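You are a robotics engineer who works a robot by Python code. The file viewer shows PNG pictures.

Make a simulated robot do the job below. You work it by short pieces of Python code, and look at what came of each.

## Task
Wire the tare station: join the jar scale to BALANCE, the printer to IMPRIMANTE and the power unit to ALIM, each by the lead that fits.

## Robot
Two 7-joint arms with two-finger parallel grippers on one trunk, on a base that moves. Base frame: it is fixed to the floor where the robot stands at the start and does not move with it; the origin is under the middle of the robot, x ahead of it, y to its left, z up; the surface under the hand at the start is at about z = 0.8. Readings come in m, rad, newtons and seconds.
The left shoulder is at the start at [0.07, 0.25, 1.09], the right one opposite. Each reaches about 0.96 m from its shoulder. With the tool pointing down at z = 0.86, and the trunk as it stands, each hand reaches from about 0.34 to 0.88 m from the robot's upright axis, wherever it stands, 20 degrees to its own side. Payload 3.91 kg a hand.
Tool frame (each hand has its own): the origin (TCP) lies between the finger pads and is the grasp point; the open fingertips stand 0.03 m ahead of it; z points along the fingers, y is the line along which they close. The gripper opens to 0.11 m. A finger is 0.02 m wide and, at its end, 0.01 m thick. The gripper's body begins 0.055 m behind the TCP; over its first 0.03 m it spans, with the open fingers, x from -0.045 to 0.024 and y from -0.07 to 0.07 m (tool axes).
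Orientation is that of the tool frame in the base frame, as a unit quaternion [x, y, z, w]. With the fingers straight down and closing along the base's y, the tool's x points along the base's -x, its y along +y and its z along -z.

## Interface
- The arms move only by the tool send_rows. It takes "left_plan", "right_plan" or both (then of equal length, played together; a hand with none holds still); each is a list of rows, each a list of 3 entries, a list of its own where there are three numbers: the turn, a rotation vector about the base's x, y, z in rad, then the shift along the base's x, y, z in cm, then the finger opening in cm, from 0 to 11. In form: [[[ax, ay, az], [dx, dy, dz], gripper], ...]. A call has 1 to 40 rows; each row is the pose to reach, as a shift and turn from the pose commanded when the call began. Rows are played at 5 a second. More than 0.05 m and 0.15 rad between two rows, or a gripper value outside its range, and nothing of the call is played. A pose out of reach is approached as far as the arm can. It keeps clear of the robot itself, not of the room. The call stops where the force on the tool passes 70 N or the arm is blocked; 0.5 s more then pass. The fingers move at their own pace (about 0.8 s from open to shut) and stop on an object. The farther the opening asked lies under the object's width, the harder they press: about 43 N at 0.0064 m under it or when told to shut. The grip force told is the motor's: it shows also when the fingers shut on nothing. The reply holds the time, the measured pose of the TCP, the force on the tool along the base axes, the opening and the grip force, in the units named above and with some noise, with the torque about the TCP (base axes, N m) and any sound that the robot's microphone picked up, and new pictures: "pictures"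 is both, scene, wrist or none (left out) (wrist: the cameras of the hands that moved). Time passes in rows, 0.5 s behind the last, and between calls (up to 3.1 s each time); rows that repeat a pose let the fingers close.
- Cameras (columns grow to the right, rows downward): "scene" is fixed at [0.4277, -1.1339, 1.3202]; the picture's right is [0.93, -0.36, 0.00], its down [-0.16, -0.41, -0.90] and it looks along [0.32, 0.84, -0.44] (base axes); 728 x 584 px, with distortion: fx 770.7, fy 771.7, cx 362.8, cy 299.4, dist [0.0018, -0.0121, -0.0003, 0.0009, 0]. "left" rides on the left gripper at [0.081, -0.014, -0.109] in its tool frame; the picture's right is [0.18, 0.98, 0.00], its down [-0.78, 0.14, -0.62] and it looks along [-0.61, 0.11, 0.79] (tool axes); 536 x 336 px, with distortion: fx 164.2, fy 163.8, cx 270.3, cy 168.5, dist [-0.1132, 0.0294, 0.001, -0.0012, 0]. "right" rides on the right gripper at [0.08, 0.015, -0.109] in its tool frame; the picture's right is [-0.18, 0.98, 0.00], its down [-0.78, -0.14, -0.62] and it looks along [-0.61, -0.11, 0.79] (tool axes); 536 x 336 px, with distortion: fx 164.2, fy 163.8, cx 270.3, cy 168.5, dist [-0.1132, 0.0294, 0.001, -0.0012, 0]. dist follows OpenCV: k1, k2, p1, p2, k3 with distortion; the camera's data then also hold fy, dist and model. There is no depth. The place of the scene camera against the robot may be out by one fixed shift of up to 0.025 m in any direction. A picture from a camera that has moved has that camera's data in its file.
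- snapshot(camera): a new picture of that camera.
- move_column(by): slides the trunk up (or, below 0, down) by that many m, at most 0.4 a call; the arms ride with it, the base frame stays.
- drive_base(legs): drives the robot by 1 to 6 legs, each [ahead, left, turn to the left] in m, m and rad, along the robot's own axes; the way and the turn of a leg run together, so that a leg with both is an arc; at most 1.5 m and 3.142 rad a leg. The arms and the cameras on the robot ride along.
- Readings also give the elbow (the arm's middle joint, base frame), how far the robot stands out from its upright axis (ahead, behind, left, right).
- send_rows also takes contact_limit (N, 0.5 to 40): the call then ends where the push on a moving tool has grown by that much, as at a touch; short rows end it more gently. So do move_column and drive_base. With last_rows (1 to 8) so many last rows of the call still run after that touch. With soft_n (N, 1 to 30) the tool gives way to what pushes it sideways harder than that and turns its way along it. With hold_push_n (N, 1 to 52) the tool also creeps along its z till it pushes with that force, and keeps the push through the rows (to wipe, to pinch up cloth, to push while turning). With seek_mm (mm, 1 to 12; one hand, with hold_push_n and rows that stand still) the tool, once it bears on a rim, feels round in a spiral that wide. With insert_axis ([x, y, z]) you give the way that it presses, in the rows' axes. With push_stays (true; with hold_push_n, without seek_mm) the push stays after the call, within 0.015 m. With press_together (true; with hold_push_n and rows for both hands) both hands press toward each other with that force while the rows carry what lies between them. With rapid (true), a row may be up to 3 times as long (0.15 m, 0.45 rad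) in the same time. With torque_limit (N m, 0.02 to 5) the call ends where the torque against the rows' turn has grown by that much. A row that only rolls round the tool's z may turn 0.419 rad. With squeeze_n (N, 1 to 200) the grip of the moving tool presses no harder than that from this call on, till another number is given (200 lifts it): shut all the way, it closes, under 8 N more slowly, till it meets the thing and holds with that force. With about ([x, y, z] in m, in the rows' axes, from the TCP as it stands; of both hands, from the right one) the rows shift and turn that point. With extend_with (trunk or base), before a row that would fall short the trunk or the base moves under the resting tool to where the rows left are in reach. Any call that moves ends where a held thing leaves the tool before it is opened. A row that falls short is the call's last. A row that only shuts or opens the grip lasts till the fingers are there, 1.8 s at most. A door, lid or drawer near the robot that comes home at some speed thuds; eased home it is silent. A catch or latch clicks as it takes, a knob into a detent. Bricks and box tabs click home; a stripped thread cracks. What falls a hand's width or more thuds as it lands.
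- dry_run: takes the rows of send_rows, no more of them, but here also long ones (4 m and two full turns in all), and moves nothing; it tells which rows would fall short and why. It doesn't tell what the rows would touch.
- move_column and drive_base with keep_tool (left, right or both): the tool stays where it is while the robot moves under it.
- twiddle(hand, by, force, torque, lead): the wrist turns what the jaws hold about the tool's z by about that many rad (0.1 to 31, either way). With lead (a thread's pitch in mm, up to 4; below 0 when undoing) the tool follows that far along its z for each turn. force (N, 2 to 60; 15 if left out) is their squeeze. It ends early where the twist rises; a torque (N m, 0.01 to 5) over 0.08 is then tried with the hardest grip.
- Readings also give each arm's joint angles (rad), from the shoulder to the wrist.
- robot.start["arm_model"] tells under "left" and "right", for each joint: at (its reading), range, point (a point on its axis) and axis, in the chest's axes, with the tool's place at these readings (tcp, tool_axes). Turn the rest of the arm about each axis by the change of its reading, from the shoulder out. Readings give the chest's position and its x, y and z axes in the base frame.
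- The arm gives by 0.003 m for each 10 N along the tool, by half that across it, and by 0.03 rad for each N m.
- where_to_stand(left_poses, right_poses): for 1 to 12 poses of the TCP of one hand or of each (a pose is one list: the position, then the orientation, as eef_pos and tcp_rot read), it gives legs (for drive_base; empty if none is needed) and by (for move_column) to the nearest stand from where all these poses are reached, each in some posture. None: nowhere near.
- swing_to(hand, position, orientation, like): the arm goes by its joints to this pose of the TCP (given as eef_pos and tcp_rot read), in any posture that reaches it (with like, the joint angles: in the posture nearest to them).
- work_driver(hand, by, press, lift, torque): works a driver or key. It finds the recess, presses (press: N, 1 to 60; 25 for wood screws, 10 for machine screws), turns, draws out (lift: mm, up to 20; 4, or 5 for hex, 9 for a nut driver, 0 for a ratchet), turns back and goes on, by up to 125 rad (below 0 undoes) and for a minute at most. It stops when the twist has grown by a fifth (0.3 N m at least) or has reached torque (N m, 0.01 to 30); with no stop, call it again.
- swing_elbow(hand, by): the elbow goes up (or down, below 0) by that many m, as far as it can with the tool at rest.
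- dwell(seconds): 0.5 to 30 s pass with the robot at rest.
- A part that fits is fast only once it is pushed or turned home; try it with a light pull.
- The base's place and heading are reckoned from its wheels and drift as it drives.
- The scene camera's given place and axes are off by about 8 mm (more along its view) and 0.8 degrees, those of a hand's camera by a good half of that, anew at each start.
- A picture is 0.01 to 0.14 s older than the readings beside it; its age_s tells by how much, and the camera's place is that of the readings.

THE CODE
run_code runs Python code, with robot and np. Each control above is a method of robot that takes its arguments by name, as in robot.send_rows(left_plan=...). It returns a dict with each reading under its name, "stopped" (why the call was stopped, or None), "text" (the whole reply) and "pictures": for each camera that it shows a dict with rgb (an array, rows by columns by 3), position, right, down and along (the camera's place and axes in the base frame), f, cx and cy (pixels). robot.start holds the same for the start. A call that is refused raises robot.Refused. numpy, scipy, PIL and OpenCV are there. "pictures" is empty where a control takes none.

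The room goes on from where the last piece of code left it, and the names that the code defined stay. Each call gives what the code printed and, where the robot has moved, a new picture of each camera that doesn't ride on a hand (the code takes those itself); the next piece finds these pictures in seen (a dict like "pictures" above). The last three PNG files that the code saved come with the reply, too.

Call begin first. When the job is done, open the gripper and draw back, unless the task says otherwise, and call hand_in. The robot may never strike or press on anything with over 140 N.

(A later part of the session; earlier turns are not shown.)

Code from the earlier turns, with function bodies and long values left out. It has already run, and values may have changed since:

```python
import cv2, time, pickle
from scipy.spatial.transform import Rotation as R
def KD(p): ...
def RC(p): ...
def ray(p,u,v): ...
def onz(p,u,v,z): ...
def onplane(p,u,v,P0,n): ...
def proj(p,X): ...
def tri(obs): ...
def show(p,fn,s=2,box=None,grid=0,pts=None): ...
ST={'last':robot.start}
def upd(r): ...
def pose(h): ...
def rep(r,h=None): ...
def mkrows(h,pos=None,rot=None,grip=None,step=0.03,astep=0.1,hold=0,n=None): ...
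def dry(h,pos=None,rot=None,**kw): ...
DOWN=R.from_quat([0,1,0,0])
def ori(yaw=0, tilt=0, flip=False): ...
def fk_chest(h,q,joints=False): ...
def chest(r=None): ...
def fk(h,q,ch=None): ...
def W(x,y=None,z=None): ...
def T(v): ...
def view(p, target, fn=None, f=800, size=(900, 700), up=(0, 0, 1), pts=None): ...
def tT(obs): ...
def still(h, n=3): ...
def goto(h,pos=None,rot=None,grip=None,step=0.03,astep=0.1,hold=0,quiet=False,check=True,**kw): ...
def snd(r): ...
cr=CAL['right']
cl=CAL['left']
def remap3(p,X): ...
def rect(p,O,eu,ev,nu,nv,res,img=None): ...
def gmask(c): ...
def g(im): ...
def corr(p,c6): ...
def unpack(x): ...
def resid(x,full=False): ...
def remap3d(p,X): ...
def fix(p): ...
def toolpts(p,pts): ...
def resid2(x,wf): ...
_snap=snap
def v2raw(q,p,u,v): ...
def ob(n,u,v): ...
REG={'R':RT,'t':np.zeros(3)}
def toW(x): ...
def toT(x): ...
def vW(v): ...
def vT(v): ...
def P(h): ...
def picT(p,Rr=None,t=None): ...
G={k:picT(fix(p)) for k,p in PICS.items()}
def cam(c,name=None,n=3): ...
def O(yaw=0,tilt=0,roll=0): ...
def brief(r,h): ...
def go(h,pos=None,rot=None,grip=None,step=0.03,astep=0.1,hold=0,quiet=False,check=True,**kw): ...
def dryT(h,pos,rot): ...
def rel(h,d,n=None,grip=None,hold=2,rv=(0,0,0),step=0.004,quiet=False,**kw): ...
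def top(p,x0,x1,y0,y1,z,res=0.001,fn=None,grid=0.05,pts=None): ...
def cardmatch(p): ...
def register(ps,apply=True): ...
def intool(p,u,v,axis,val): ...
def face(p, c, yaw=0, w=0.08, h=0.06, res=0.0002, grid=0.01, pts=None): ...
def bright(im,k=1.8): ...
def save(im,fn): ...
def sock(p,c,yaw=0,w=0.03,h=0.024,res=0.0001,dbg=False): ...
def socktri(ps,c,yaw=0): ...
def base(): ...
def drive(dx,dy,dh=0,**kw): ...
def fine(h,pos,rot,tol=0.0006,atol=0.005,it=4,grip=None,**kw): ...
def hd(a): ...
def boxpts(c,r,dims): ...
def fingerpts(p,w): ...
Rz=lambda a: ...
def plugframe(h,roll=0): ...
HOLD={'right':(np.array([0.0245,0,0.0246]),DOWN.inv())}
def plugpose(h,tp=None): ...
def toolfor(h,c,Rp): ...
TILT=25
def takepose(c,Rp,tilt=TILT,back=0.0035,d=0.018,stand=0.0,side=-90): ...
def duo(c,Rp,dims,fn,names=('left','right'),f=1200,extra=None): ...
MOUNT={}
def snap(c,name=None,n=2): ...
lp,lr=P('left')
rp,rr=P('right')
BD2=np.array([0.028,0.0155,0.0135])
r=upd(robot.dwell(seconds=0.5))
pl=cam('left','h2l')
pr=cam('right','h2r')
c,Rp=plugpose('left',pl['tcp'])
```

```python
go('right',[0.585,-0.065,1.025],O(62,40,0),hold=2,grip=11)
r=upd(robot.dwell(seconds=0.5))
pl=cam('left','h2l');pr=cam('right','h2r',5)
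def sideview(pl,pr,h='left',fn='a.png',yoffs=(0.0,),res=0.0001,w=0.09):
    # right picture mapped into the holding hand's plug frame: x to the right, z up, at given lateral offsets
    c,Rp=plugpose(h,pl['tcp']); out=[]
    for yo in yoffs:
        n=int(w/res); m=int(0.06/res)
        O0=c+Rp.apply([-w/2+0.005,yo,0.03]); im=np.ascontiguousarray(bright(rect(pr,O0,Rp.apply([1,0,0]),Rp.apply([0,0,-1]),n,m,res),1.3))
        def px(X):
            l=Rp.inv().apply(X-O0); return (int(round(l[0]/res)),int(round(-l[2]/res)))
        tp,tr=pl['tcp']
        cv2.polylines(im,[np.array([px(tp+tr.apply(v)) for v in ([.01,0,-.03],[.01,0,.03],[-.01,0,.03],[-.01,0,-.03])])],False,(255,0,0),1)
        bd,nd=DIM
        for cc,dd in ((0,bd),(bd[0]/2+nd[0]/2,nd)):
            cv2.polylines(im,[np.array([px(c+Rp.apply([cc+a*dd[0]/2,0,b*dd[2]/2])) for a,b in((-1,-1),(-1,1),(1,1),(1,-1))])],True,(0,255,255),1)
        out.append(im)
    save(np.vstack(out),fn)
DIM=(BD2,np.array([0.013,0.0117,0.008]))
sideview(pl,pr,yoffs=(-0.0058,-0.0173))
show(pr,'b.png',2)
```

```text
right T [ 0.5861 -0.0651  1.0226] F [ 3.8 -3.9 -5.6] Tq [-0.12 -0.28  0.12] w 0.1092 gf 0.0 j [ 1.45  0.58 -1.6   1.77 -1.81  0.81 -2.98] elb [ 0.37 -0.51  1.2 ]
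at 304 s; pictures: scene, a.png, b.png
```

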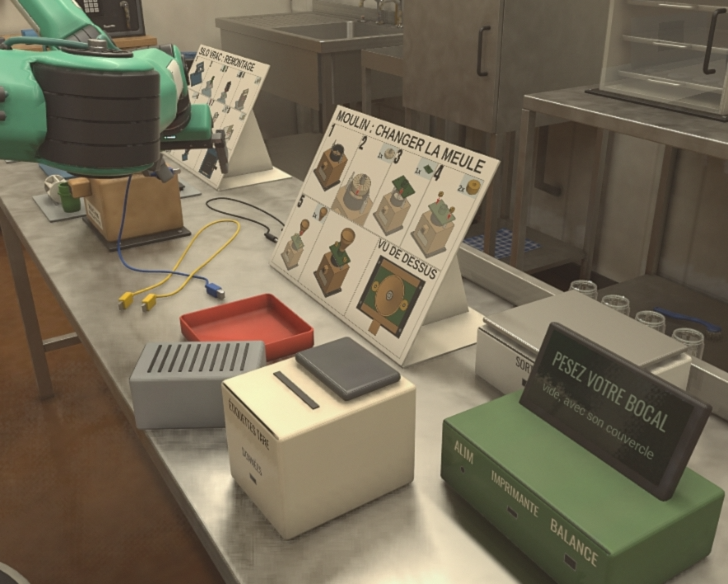

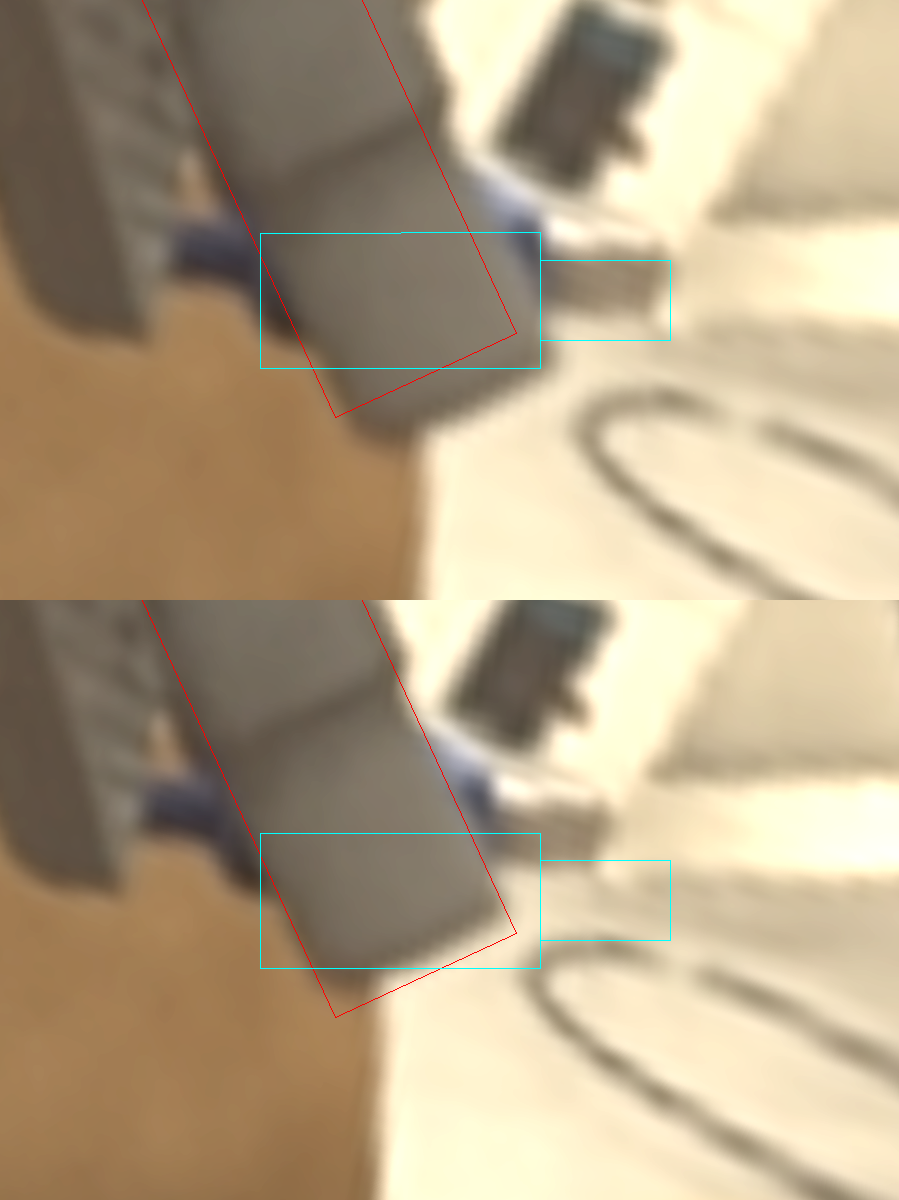

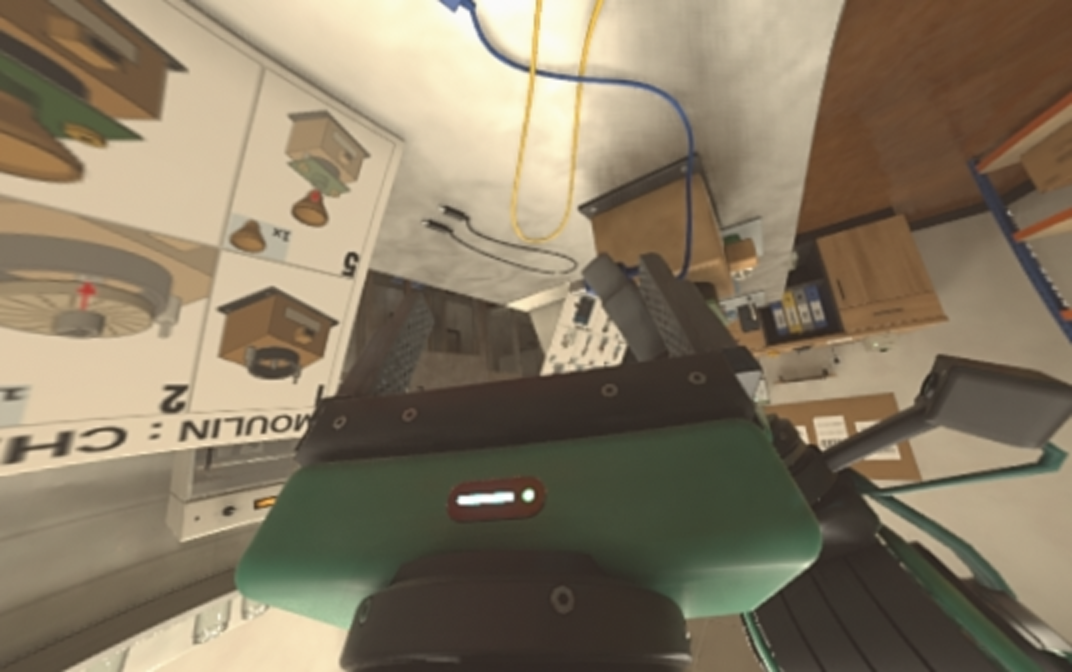

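```python
r=rel('right',[0.01,-0.06,-0.005],step=0.012,grip=6); brief(r,'left')
def gripper_pts(h,pos,rot,w=0.11):
    sy=1 if h=='right' else -1
    def bx(x0,x1,y0,y1,z0,z1,s=0.008):
        gx,gy,gz=[np.linspace(a,b,max(2,int((b-a)/s)+1)) for a,b in((x0,x1),(y0,y1),(z0,z1))]
        return np.array(np.meshgrid(gx,gy,gz)).reshape(3,-1).T
    yb=max(0.058,w/2+0.018)
    pts=[bx(-.045,.024,-yb,yb,-.085,-.055),bx(-.05,.026,-.06,.06,-.125,-.085),bx(-.045,.045,-.045,.045,-.24,-.125,0.012),bx(.06,.115,sy*.015-.025,sy*.015+.025,-.15,-.095)]
    for s in(-1,1):
        a,b=sorted((s*w/2,s*(w/2+0.018))); pts.append(bx(-.01,.01,a,b,-.055,0.01,0.005))
        a,b=sorted((s*w/2,s*(w/2+0.01))); pts.append(bx(-.01,.01,a,b,0.01,0.03,0.005))
    return pos+rot.apply(np.vstack(pts))
from scipy.spatial import cKDTree
def handgap(lp=None,rp=None,wl=None,wr=None):
    lp=lp or P('left'); rp=rp or P('right')
    wl=ST['last']['left_width'] if wl is None else wl; wr=ST['last']['right_width'] if wr is None else wr
    return cKDTree(gripper_pts('left',*lp,wl)).query(gripper_pts('right',*rp,wr))[0].min()
print('gap at the touch',handgap(pl['tcp'],pr['tcp'],0.0146,0.11),'now',handgap())
from scipy.spatial.transform import Slerp
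_go=go
def go(h,pos=None,rot=None,grip=None,mingap=0.02,**kw):
    p0,r0=P(h); p1=p0 if pos is None else np.array(pos,float); r1=r0 if rot is None else rot
    w=max(ST['last'][h+'_width'],0 if grip is None else grip/100)
    sl=Slerp([0,1],R.concatenate([r0,r1])); gs=[]
    for t in np.linspace(0,1,9):
        q=(p0+(p1-p0)*t,sl(t)); gs.append(handgap(lp=q,wl=w) if h=='left' else handgap(rp=q,wr=w))
    if min(gs[1:])<min(mingap,gs[0]-0.001): raise Exception('hands too near: '+str(np.round(gs,3)))
    return _go(h,pos,rot,grip,**kw)
HOLD['left']=(HOLD['left'][0]*[1,0,1]+HOLD['left'][1].apply([0,0,0.0008]),HOLD['left'][1])
go('right',[0.60,-0.16,1.0],O(0,10),quiet=True)
go('left',*toolfor('left',[0.53,0.09,0.99],plugframe(0,-10)),step=0.012,astep=0.06)
go('right',[0.53,-0.14,0.93],O(-90,0),grip=3)
p=cam('right','yq'); top(p,0.42,0.70,-0.16,0.10,0.816,res=0.0003,fn='a.png',grid=0.02); show(p,'b.png',2)
```

```text
right T [ 0.5883 -0.0902  1.0222] F [ 0.5 -1.  -0.5] Tq [-0.02 -0.01  0.02] w 0.0793 gf 0.0 j [ 1.76  0.58 -2.    1.78 -1.59  0.53 -3.  ] elb [ 0.37 -0.51  1.3 ]
  >> right hand out of reach, approached as far as the arm can: row 3 (row 3: joint 7 at its end (1 is at the shoulder); short by 0.004 m and 0.0 rad)
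left T [0.5716 0.0183 0.9968] F [0.4 0.  0.1] Tq [-0.02 -0.03 -0.02] w 0.0146 gf 43.0 j [ 1.93  0.36 -2.2   1.85 -1.87  0.96 -1.54] elb [0.39 0.32 1.36]
  >> right hand out of reach, approached as far as the arm can: row 3 (row 3: joint 7 at its end (1 is at the shoulder); short by 0.004 m and 0.0 rad)
gap at the touch 0.001632867993634622 now 0.021887457366597526
left T [0.5169 0.0927 1.0095] F [ 0.1 -0.7  0.9] Tq [-0.03 -0.01  0.02] w 0.0146 gf 42.5 j [ 1.95  0.69 -2.19  2.1  -1.98  0.89 -1.55] elb [0.33 0.44 1.34]
right T [ 0.5306 -0.1383  0.9312] F [-0.8 -0.1  0.3] Tq [ 0.01 -0.    0.02] w 0.0297 gf 0.0 j [ 1.81  0.36 -2.2   1.7  -1.39  1.01 -0.35] elb [ 0.4  -0.43  1.31]
at 314 s; pictures: scene, a.png, b.png
```

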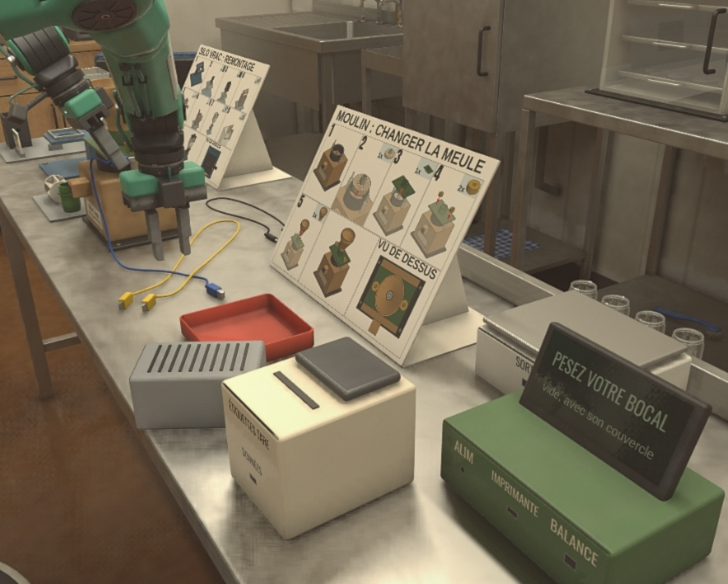

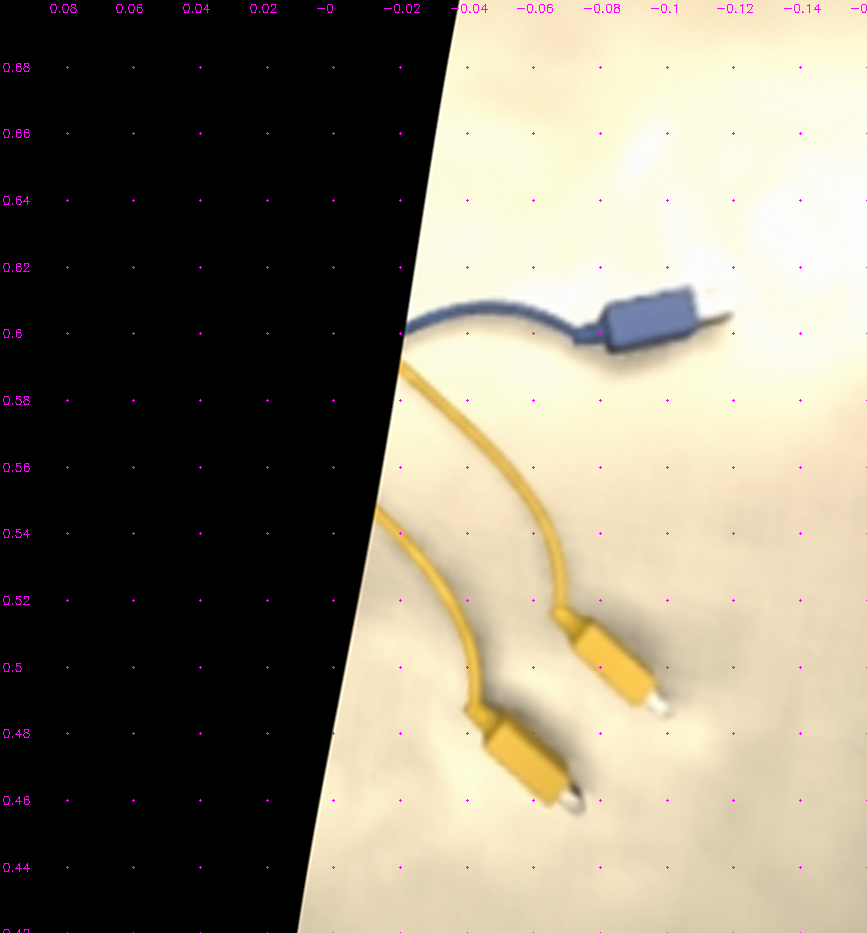

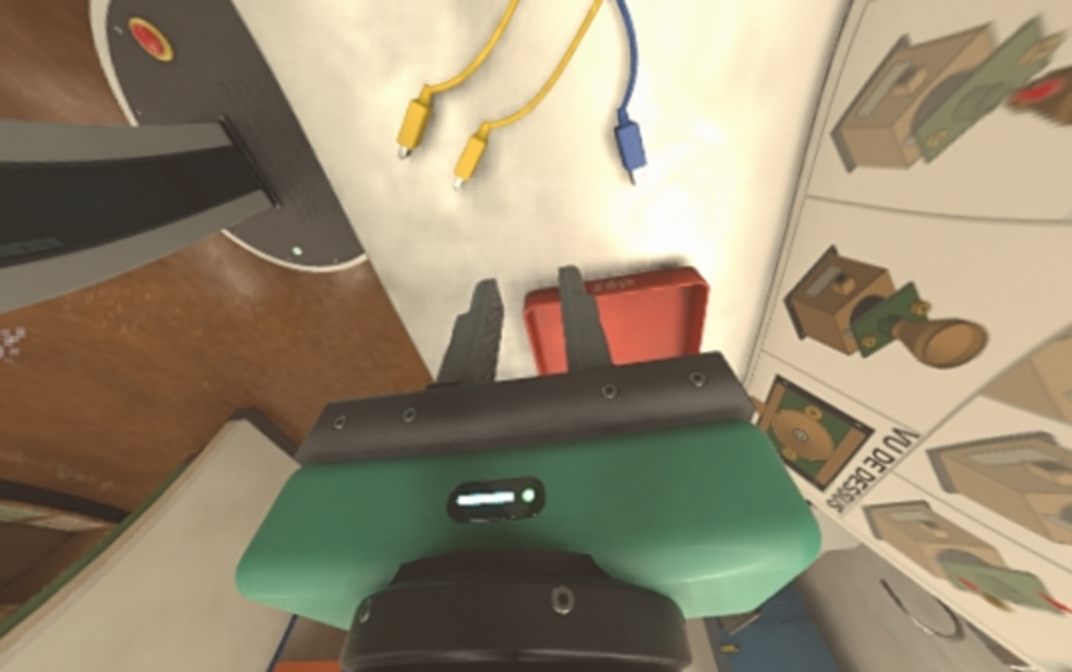

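```python
def pick(h,xy,yaw,open_=3,zt=0.8325,sq=25,tilt=0):
    go(h,[xy[0],xy[1],0.87],O(yaw,tilt),grip=open_,quiet=True)
    fine(h,np.array([xy[0],xy[1],0.85]),O(yaw,tilt),it=2)
    r=go(h,[xy[0],xy[1],zt],O(yaw,tilt),step=0.003,hold=2,contact_limit=4,quiet=True)
    if r['stopped']: rel(h,[0,0,0.002])
    r=rel(h,[0,0,0],grip=0,hold=6,squeeze_n=sq)
    return r
pick('right',[0.5013,-0.084],-133.7,open_=2.6)
z0=P('right')[0][2]
go('right',[0.51,-0.09,0.89],O(-130,0),step=0.012,quiet=True)
go('right',[0.60,-0.135,0.89],O(-100,0),step=0.012,astep=0.06,quiet=True)
go('right',[0.675,-0.125,0.87],O(-85,0),step=0.012,astep=0.06,hold=2)
p=cam('right'); show(p,'a.png',2)
```

```text
fine right d mm [ 0.6  1.4 -1.1] drot deg [-0.4  -0.25  0.26] F [-0.1  0.  -0.2] it 2
right T [ 0.5005 -0.0831  0.8336] F [ 0.1  0.1 -0. ] Tq [-0.03  0.02  0.  ] w 0.01 gf 23.5 j [ 1.64  0.2  -2.24  1.62 -1.52  0.91  0.58] elb [ 0.42 -0.36  1.25]
right T [ 0.6736 -0.1282  0.872 ] F [ 0.5 -0.2 -0.2] Tq [ 0.01  0.01 -0.01] w 0.01 gf 23.1 j [ 1.54  0.19 -2.06  1.04 -1.34  1.13 -0.85] elb [ 0.42 -0.36  1.22]
at 327 s; pictures: scene, a.png
```

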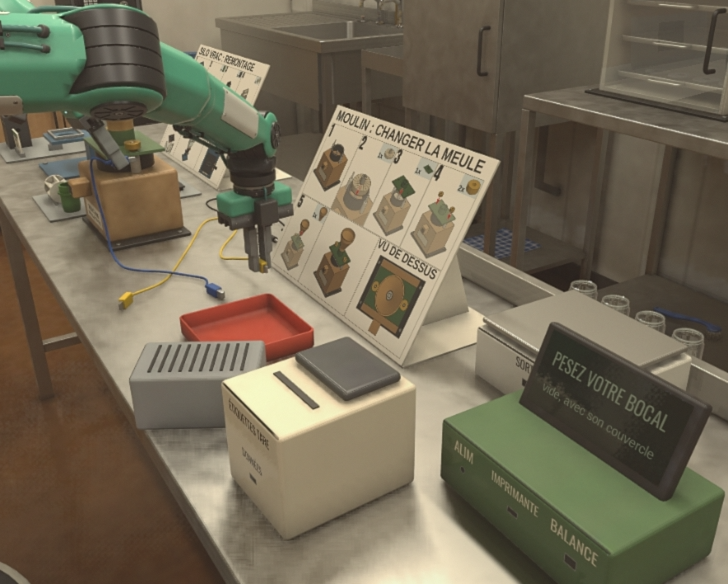

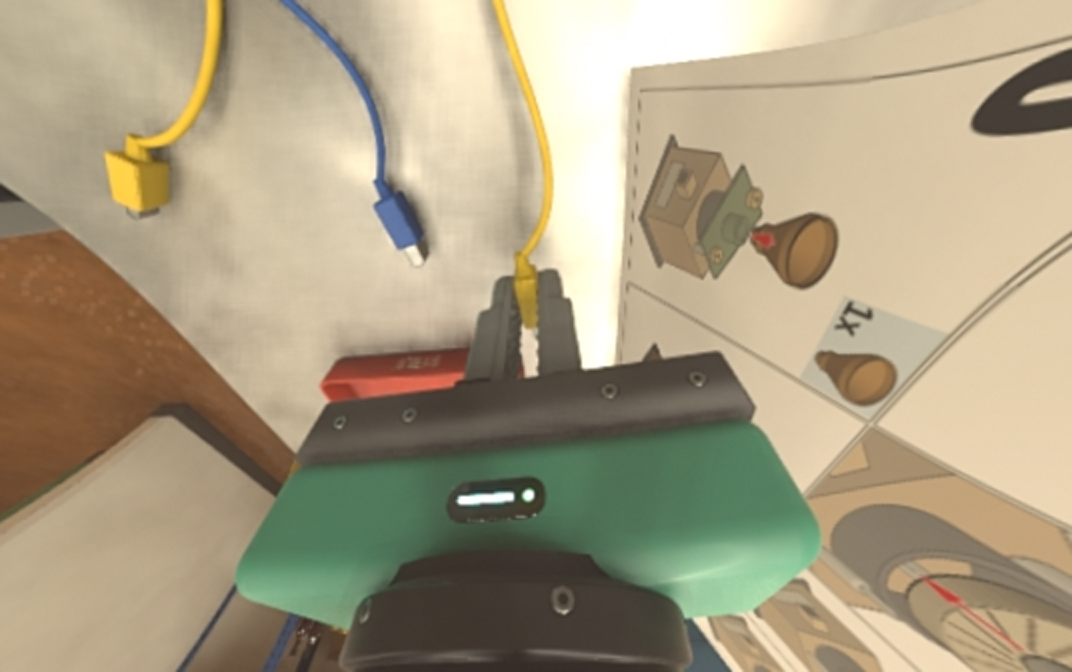

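```python
r=go('right',[0.675,-0.125,0.8338],O(-85,0),step=0.004,hold=2,contact_limit=3)
r=rel('right',[0,0,0],grip=2.6,hold=3,quiet=True)
r=rel('right',[0,0,0.04],step=0.01,quiet=True)
pc=np.array([0.6040,-0.0950,0]); ph=-77.6
fine('right',pc+hd(ph)*0.024+[0,0,0.856],O(ph,0),grip=2.6,it=2)
p=cam('right','bp2',4)
top(p,0.57,0.70,-0.17,-0.04,0.8155,res=0.0002,fn='a.png',grid=0.01,pts=boxpts(pc,Rz(ph),[0.028,0.0135,0]))
```

```text
right T [ 0.6767 -0.1236  0.8344] F [-0.1 -0.2  0.4] Tq [ 0.02  0.02 -0.02] w 0.01 gf 22.4 j [ 1.47  0.15 -2.06  0.95 -1.35  1.1  -0.87] elb [ 0.43 -0.34  1.19]
fine right d mm [ 1.6 -0.3 -0.2] drot deg [0.08 0.24 0.19] F [-0.1 -0.3  0. ] it 2
at 335 s; pictures: scene, a.png
```

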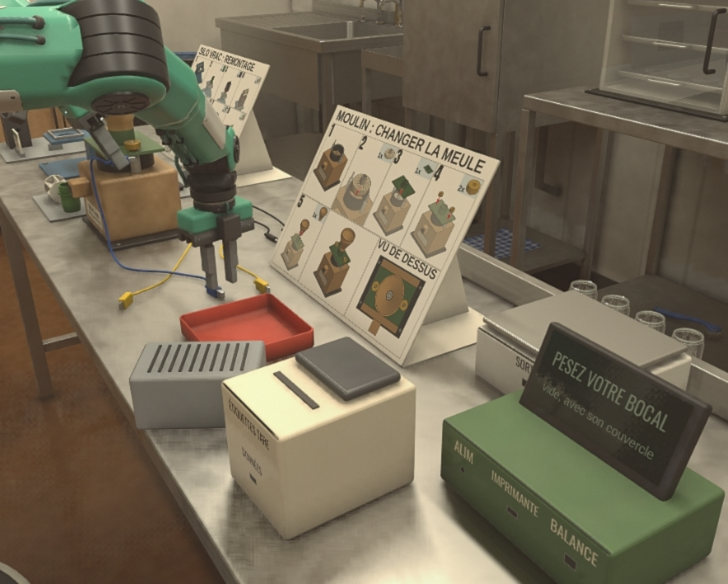

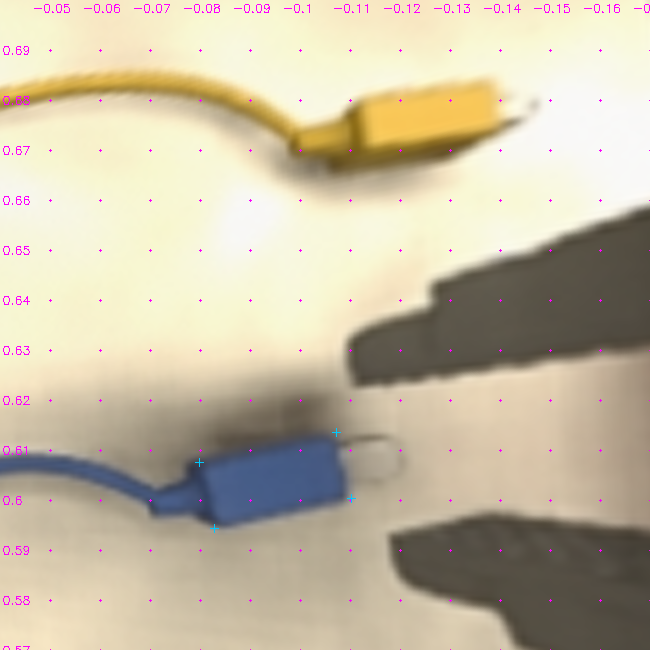

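```python
t=pc+hd(ph)*0.025
r=go('right',t+[0,0,0.8325],O(ph,0),step=0.003,hold=2,contact_limit=4)
r=rel('right',[0,0,0],grip=0,hold=6,squeeze_n=30)
p=cam('right'); tp,tr=p['tcp']
HOLD['right']=(np.array([tr.inv().apply(pc+[0,0,0.8078]-tp)[0],0,tp[2]-0.8078+0.0005]),DOWN.inv()); print(HOLD['right'][0])
top(p,0.57,0.64,-0.14,-0.06,0.8155,res=0.0002,fn='a.png',grid=0.01,pts=boxpts(pc,Rz(ph),[0.028,0.0135,0]))
def go2(lp,rp,step=0.015,astep=0.06,hold=1,**kw):
    n=1
    for h,(p,r) in (('left',lp),('right',rp)):
        p0,r0=P(h); n=max(n,int(np.ceil(np.linalg.norm(p-p0)/step)),int(np.ceil((r*r0.inv()).magnitude()/astep)))
    pl={h+'_plan':mkrows(h,toW(p),REG['R']*r,n=n,hold=hold) for h,(p,r) in (('left',lp),('right',rp))}
    gs=[]
    for t in np.linspace(0,1,9):
        q={}
        for h,(p,r) in (('left',lp),('right',rp)):
            p0,r0=P(h); q[h]=(p0+(p-p0)*t,Slerp([0,1],R.concatenate([r0,r]))(t))
        gs.append(handgap(q['left'],q['right']))
    if min(gs[1:])<min(0.02,gs[0]-0.001): raise Exception('hands too near '+str(np.round(gs,3)))
    t=robot.dry_run(**pl)['text']
    if 'every row is in reach' not in t or 'short' in t: raise Exception('DRY: '+t)
    r=upd(robot.send_rows(**pl,**kw)); brief(r,'left');brief(r,'right'); return r
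go('right',*toolfor('right',[0.60,-0.11,0.92],plugframe(-70,0)),step=0.012,quiet=True)
go2(toolfor('left',[0.52,0.07,1.14],plugframe(0,0)),toolfor('right',[0.52,-0.15,1.14],plugframe(-20,0)))
show(cam('left'),'b.png',2)
```

```text
right T [ 0.6078 -0.1207  0.8326] F [ 0.  -0.2 -0.3] Tq [ 0.01 -0.    0.01] w 0.0259 gf 0.1 j [ 1.55  0.23 -2.13  1.28 -1.42  1.03 -0.77] elb [ 0.42 -0.38  1.22]
right T [ 0.6084 -0.1199  0.8324] F [-0.1  0.   0.1] Tq [-0.01  0.   -0.02] w 0.0066 gf 33.0 j [ 1.55  0.24 -2.13  1.28 -1.42  1.02 -0.77] elb [ 0.42 -0.38  1.21]
[0.0245 0.     0.0257]
left T [0.5111 0.0715 1.1597] F [ 0.   0.  -0.3] Tq [-0.02 -0.03  0.04] w 0.0146 gf 43.1 j [ 2.23  0.6  -2.05  2.06 -1.58  1.16 -1.72] elb [0.3  0.41 1.44]
right T [ 0.5426 -0.158   1.168 ] F [-0.5  0.3 -0.1] Tq [ 0.01 -0.03  0.  ] w 0.0066 gf 32.9 j [ 2.02  0.5  -1.85  1.67 -1.19  1.48 -1.7 ] elb [ 0.35 -0.48  1.39]
at 346 s; pictures: scene, a.png, b.png
```

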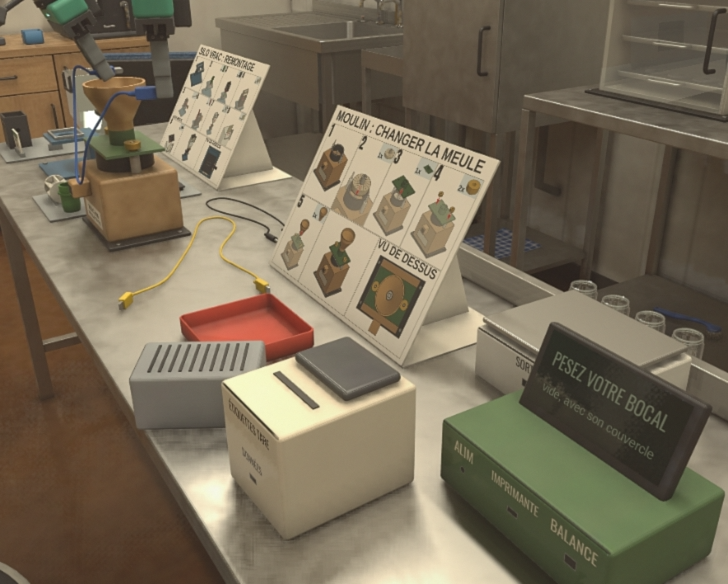

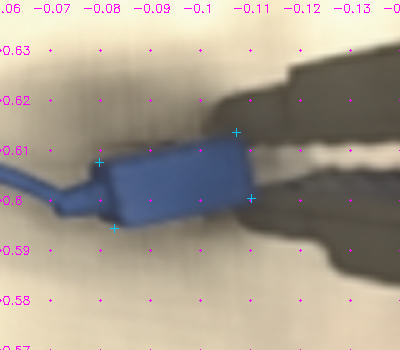

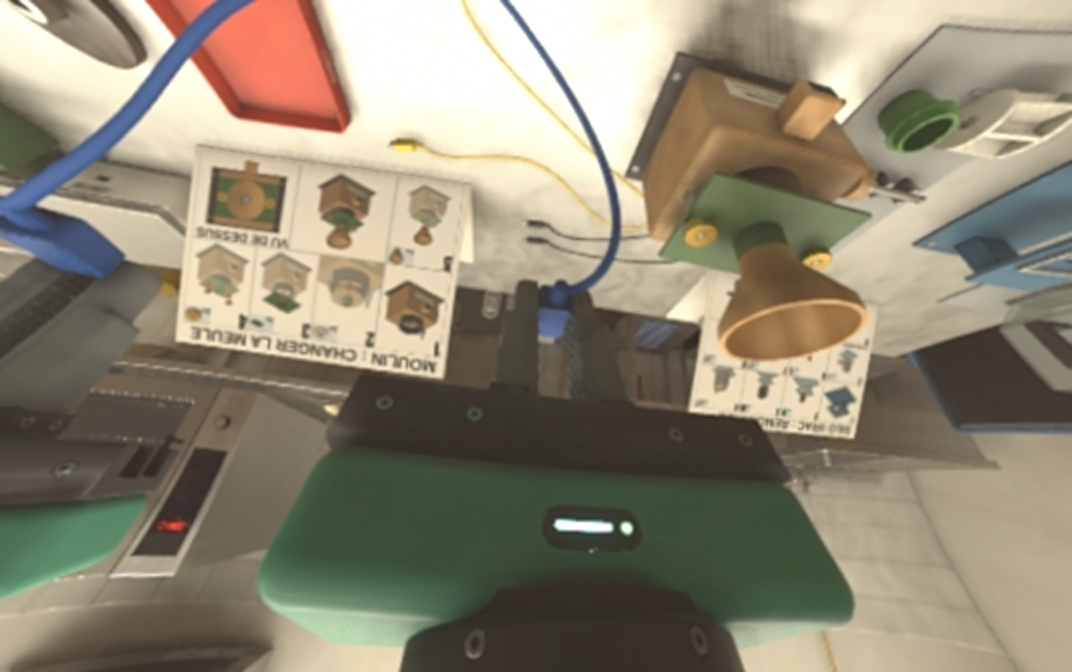

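```python
drive(0.0,-0.66)
drive(0.08,0)
r=upd(robot.dwell(seconds=0.5))
pl=cam('left'); register([pl],False)
show(pl,'a.png',2); show(cam('right'),'b.png',2)
print(P('left')[0],P('right')[0])
```

```text
base (array([-0.0453, -0.7312]), np.float64(0.012311373370333908)) None
base (array([ 0.0346, -0.7281]), np.float64(0.012311373370333908)) None
matches [58] dx,dy,dyaw [-0.0097 -0.0038  0.0032] res 0.09335508882480781
[ 0.588  -0.6018  1.1574] [ 0.6201 -0.8311  1.1673]
at 353 s; pictures: scene, a.png, b.png
```

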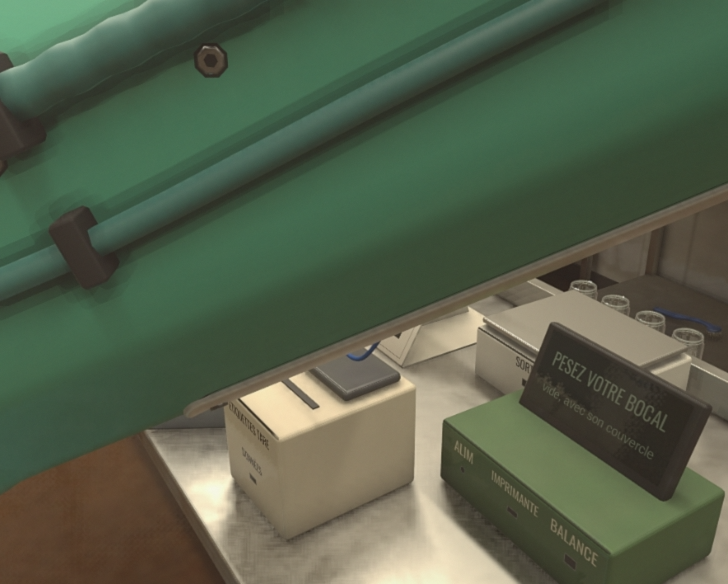

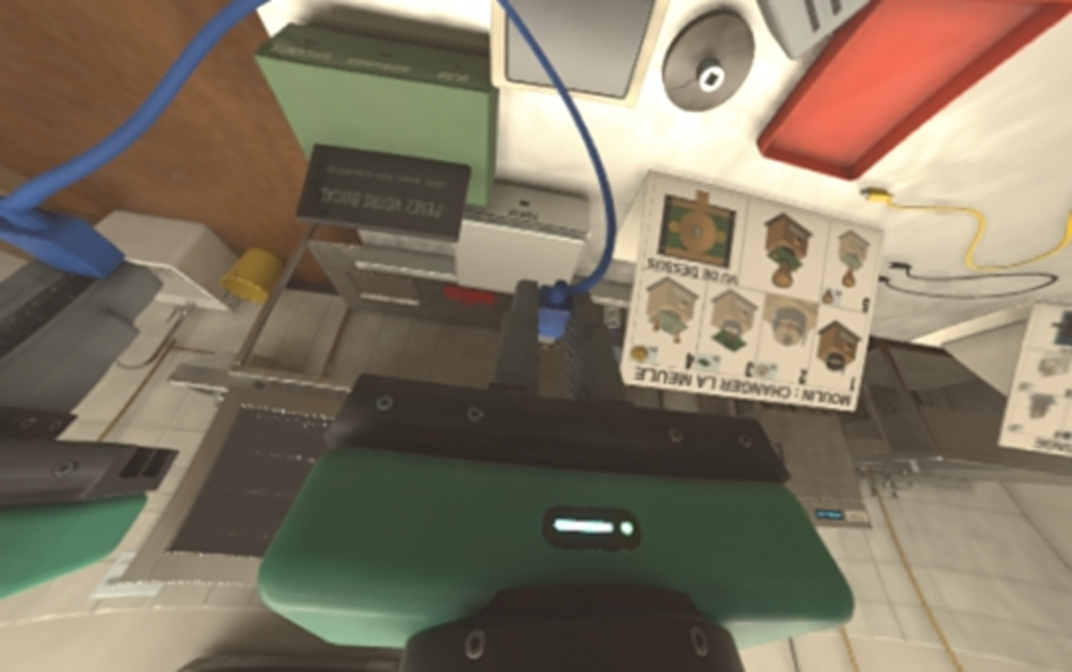

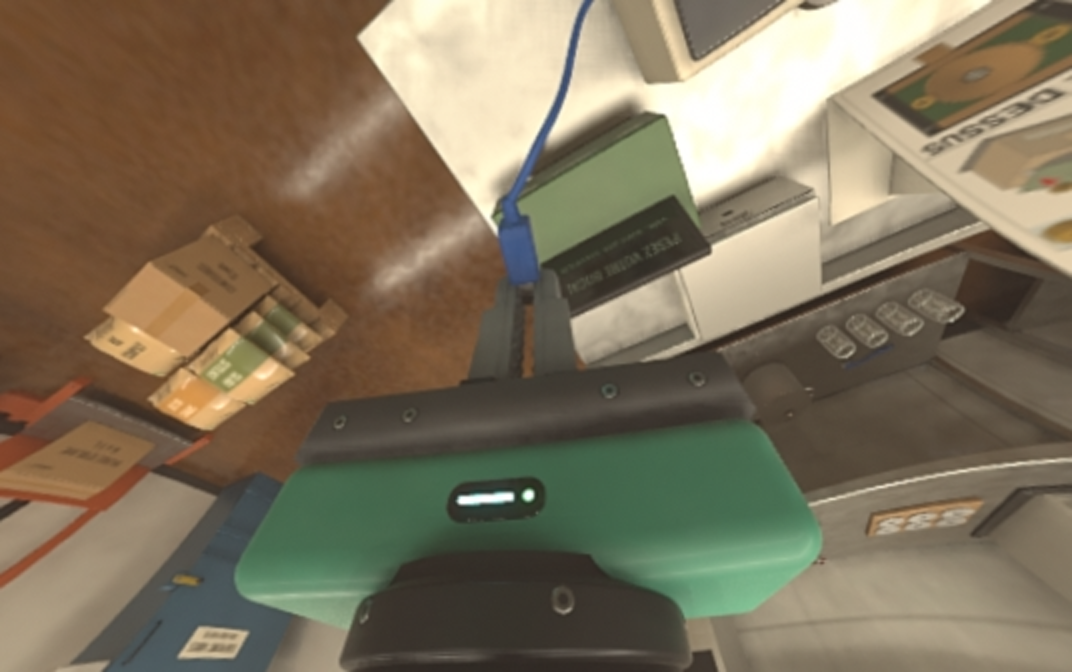

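```python
register([pl],True)
# right hand seen by the left camera at the first handover
ph1=G['h1l']; rt=G['h1r']['tcp']
def toolplane(p,tcp,y,fn,res=0.0003):
    tp,tr=tcp; O0=tp+tr.apply([0.16,y,-0.26]); n=int(0.24/res);m=int(0.30/res)
    im=np.ascontiguousarray(bright(rect(p,O0,tr.apply([-1,0,0]),tr.apply([0,0,1]),n,m,res),1.5))
    for x in np.arange(-0.06,0.16,0.02):
        cv2.putText(im,'%.2f'%x,(int((0.16-x)/res)-14,12),0,0.4,(255,0,255),1)
        for z in np.arange(-0.24,0.04,0.02):
            cv2.circle(im,(int((0.16-x)/res),int((z+0.26)/res)),2,(255,0,255),-1); cv2.putText(im,'%.2f'%z,(2,int((z+0.26)/res)+4),0,0.4,(255,0,255),1)
    return im
print(rt[1].inv().apply(ph1['position']-rt[0]))
save(toolplane(ph1,rt,0.03,''),'a.png')
lt=G['h2l']['tcp']; print(lt[1].inv().apply(G['h2r']['position']-lt[0]))
save(toolplane(G['h2r'],lt,-0.03,''),'b.png')
```

```text
matches [58] dx,dy,dyaw [-0.0097 -0.0038  0.0032] res 0.09335508882480781
[0.1737 0.0846 0.0561]
[ 0.0308 -0.1984 -0.0778]
at 353 s; pictures: a.png, b.png
```

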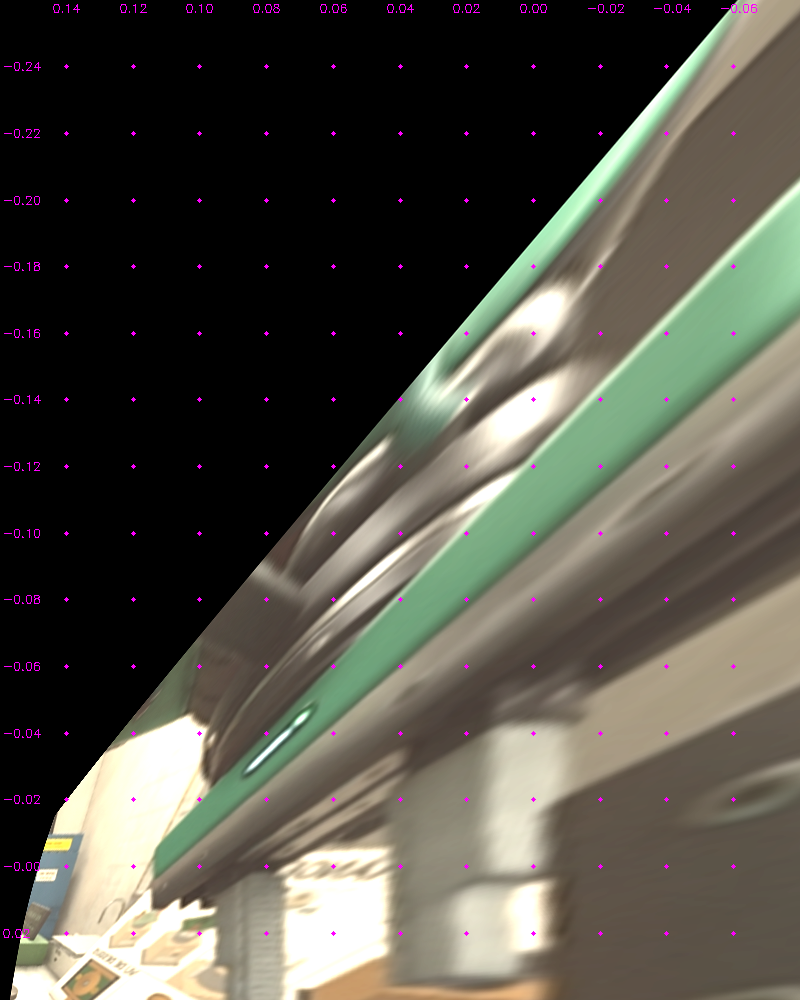

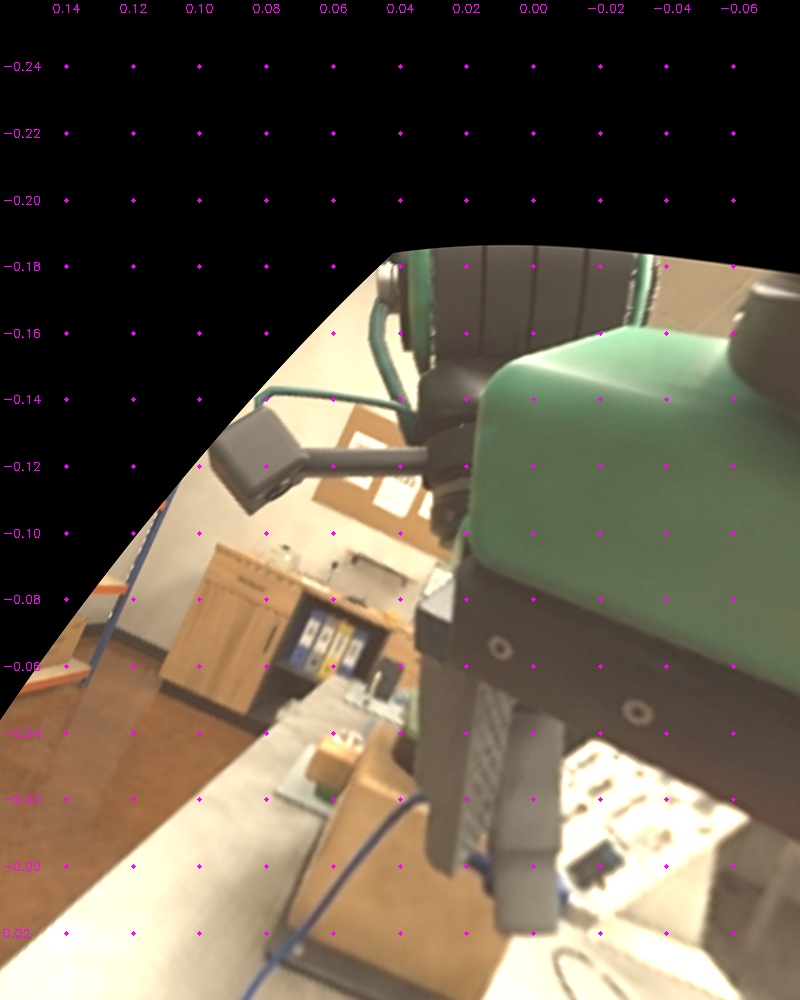

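```python
go2(toolfor('left',[0.74,-0.612,1.06],plugframe(0,0)),toolfor('right',[0.60,-0.83,1.10],plugframe(-20,0)))
go2(toolfor('left',[0.755,-0.615,0.93],plugframe(0,0)),toolfor('right',[0.57,-0.83,1.0],plugframe(-20,0)),contact_limit=8)
r=upd(robot.dwell(seconds=0.5))
pl=cam('left','ls1',4); show(pl,'a.png',2); show(cam('right'),'b.png',2)
```

```text
left T [ 0.7311 -0.6121  1.0793] F [ 0.9 -0.4  0. ] Tq [-0.02  0.01  0.  ] w 0.0146 gf 43.2 j [ 1.99  0.44 -2.1   1.65 -1.64  1.04 -1.91] elb [ 0.45 -0.32  1.37]
right T [ 0.6225 -0.8372  1.1253] F [ 0.1  0.1 -0.7] Tq [-0.03 -0.04  0.  ] w 0.0066 gf 33.0 j [ 1.97  0.53 -1.88  1.73 -1.25  1.43 -1.67] elb [ 0.44 -1.16  1.37]
left T [ 0.7454 -0.6139  0.9521] F [ 0.6  0.4 -0.5] Tq [0.   0.02 0.  ] w 0.0146 gf 42.9 j [ 1.8   0.38 -2.19  1.56 -1.81  0.89 -1.81] elb [ 0.48 -0.34  1.31]
right T [ 0.594  -0.8389  1.0267] F [-0.2 -0.9 -0.7] Tq [-0.03 -0.05  0.  ] w 0.0066 gf 32.7 j [ 1.86  0.56 -1.98  1.86 -1.4   1.26 -1.57] elb [ 0.45 -1.17  1.32]
at 363 s; pictures: scene, a.png, b.png
```

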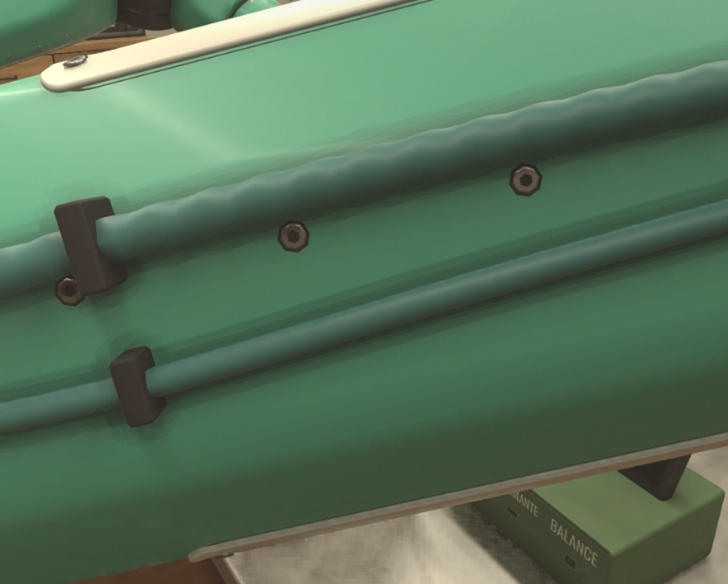

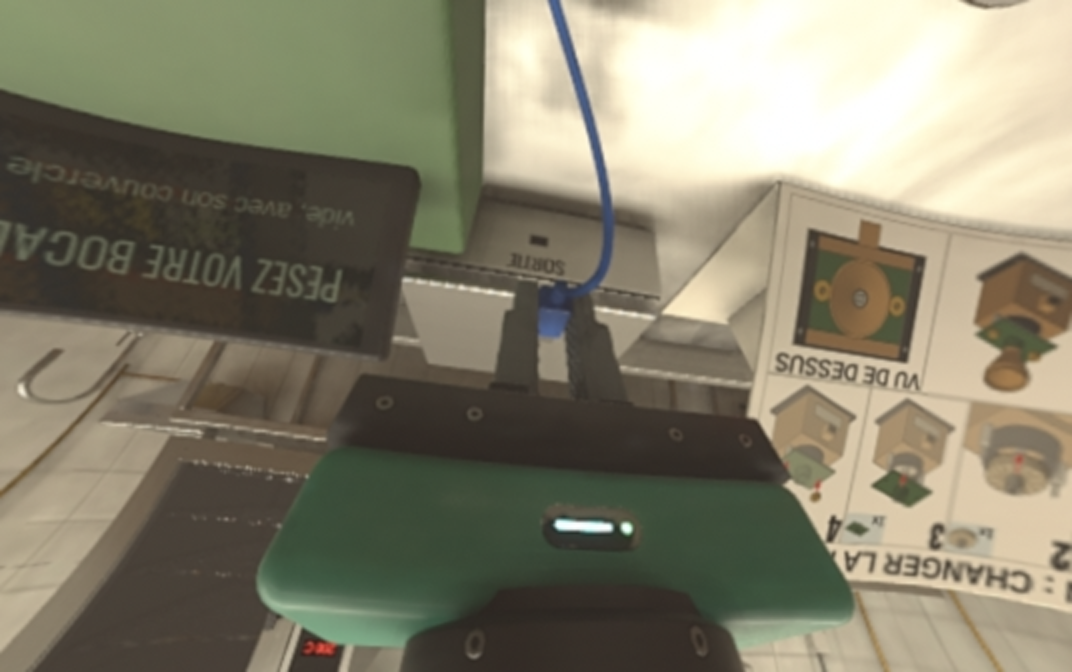

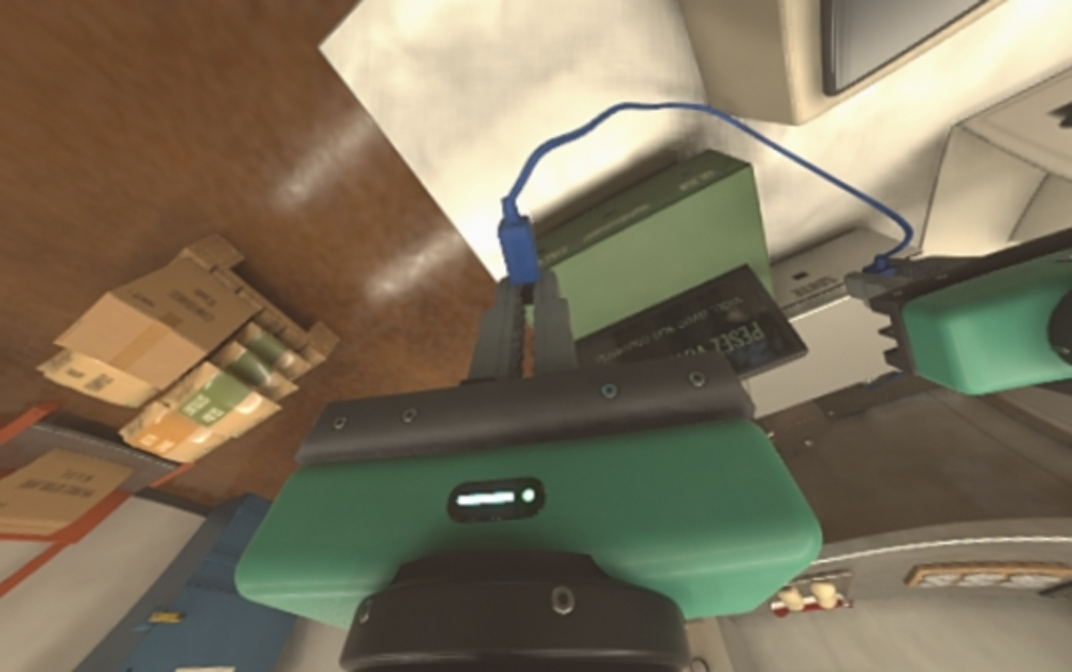

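```python
go2(toolfor('left',[0.762,-0.617,0.885],plugframe(0,0)),toolfor('right',[0.57,-0.82,0.95],plugframe(-20,0)),contact_limit=6)
r=upd(robot.dwell(seconds=0.5))
pl=cam('left','ls2',4)
go('left',*toolfor('left',[0.762,-0.617,0.868],plugframe(0,0)),contact_limit=4,hold=2,step=0.005)
r=upd(robot.dwell(seconds=0.5))
pl=cam('left','ls3',4)
save(np.hstack([bright(face(G[k],[0.801,-0.619,0.839],h=0.1)) for k in ('ls1','ls2','ls3')]),'a.png')
show(pl,'b.png',2)
```

```text
left T [ 0.7518 -0.6171  0.9029] F [0.3 0.1 0.5] Tq [ 0.02 -0.02 -0.01] w 0.0146 gf 43.4 j [ 1.71  0.34 -2.2   1.49 -1.87  0.84 -1.78] elb [ 0.49 -0.35  1.27]
right T [ 0.5919 -0.829   0.9752] F [-0.5 -1.1  0.4] Tq [-0.01 -0.02  0.01] w 0.0066 gf 32.7 j [ 1.78  0.52 -2.    1.84 -1.48  1.2  -1.52] elb [ 0.46 -1.15  1.3 ]
left T [ 0.7529 -0.6174  0.8867] F [ 0.3 -0.1 -0.3] Tq [ 0.05 -0.03 -0.04] w 0.0146 gf 42.9 j [ 1.66  0.35 -2.16  1.47 -1.91  0.86 -1.8 ] elb [ 0.49 -0.35  1.25]
at 367 s; pictures: scene, a.png, b.png
```

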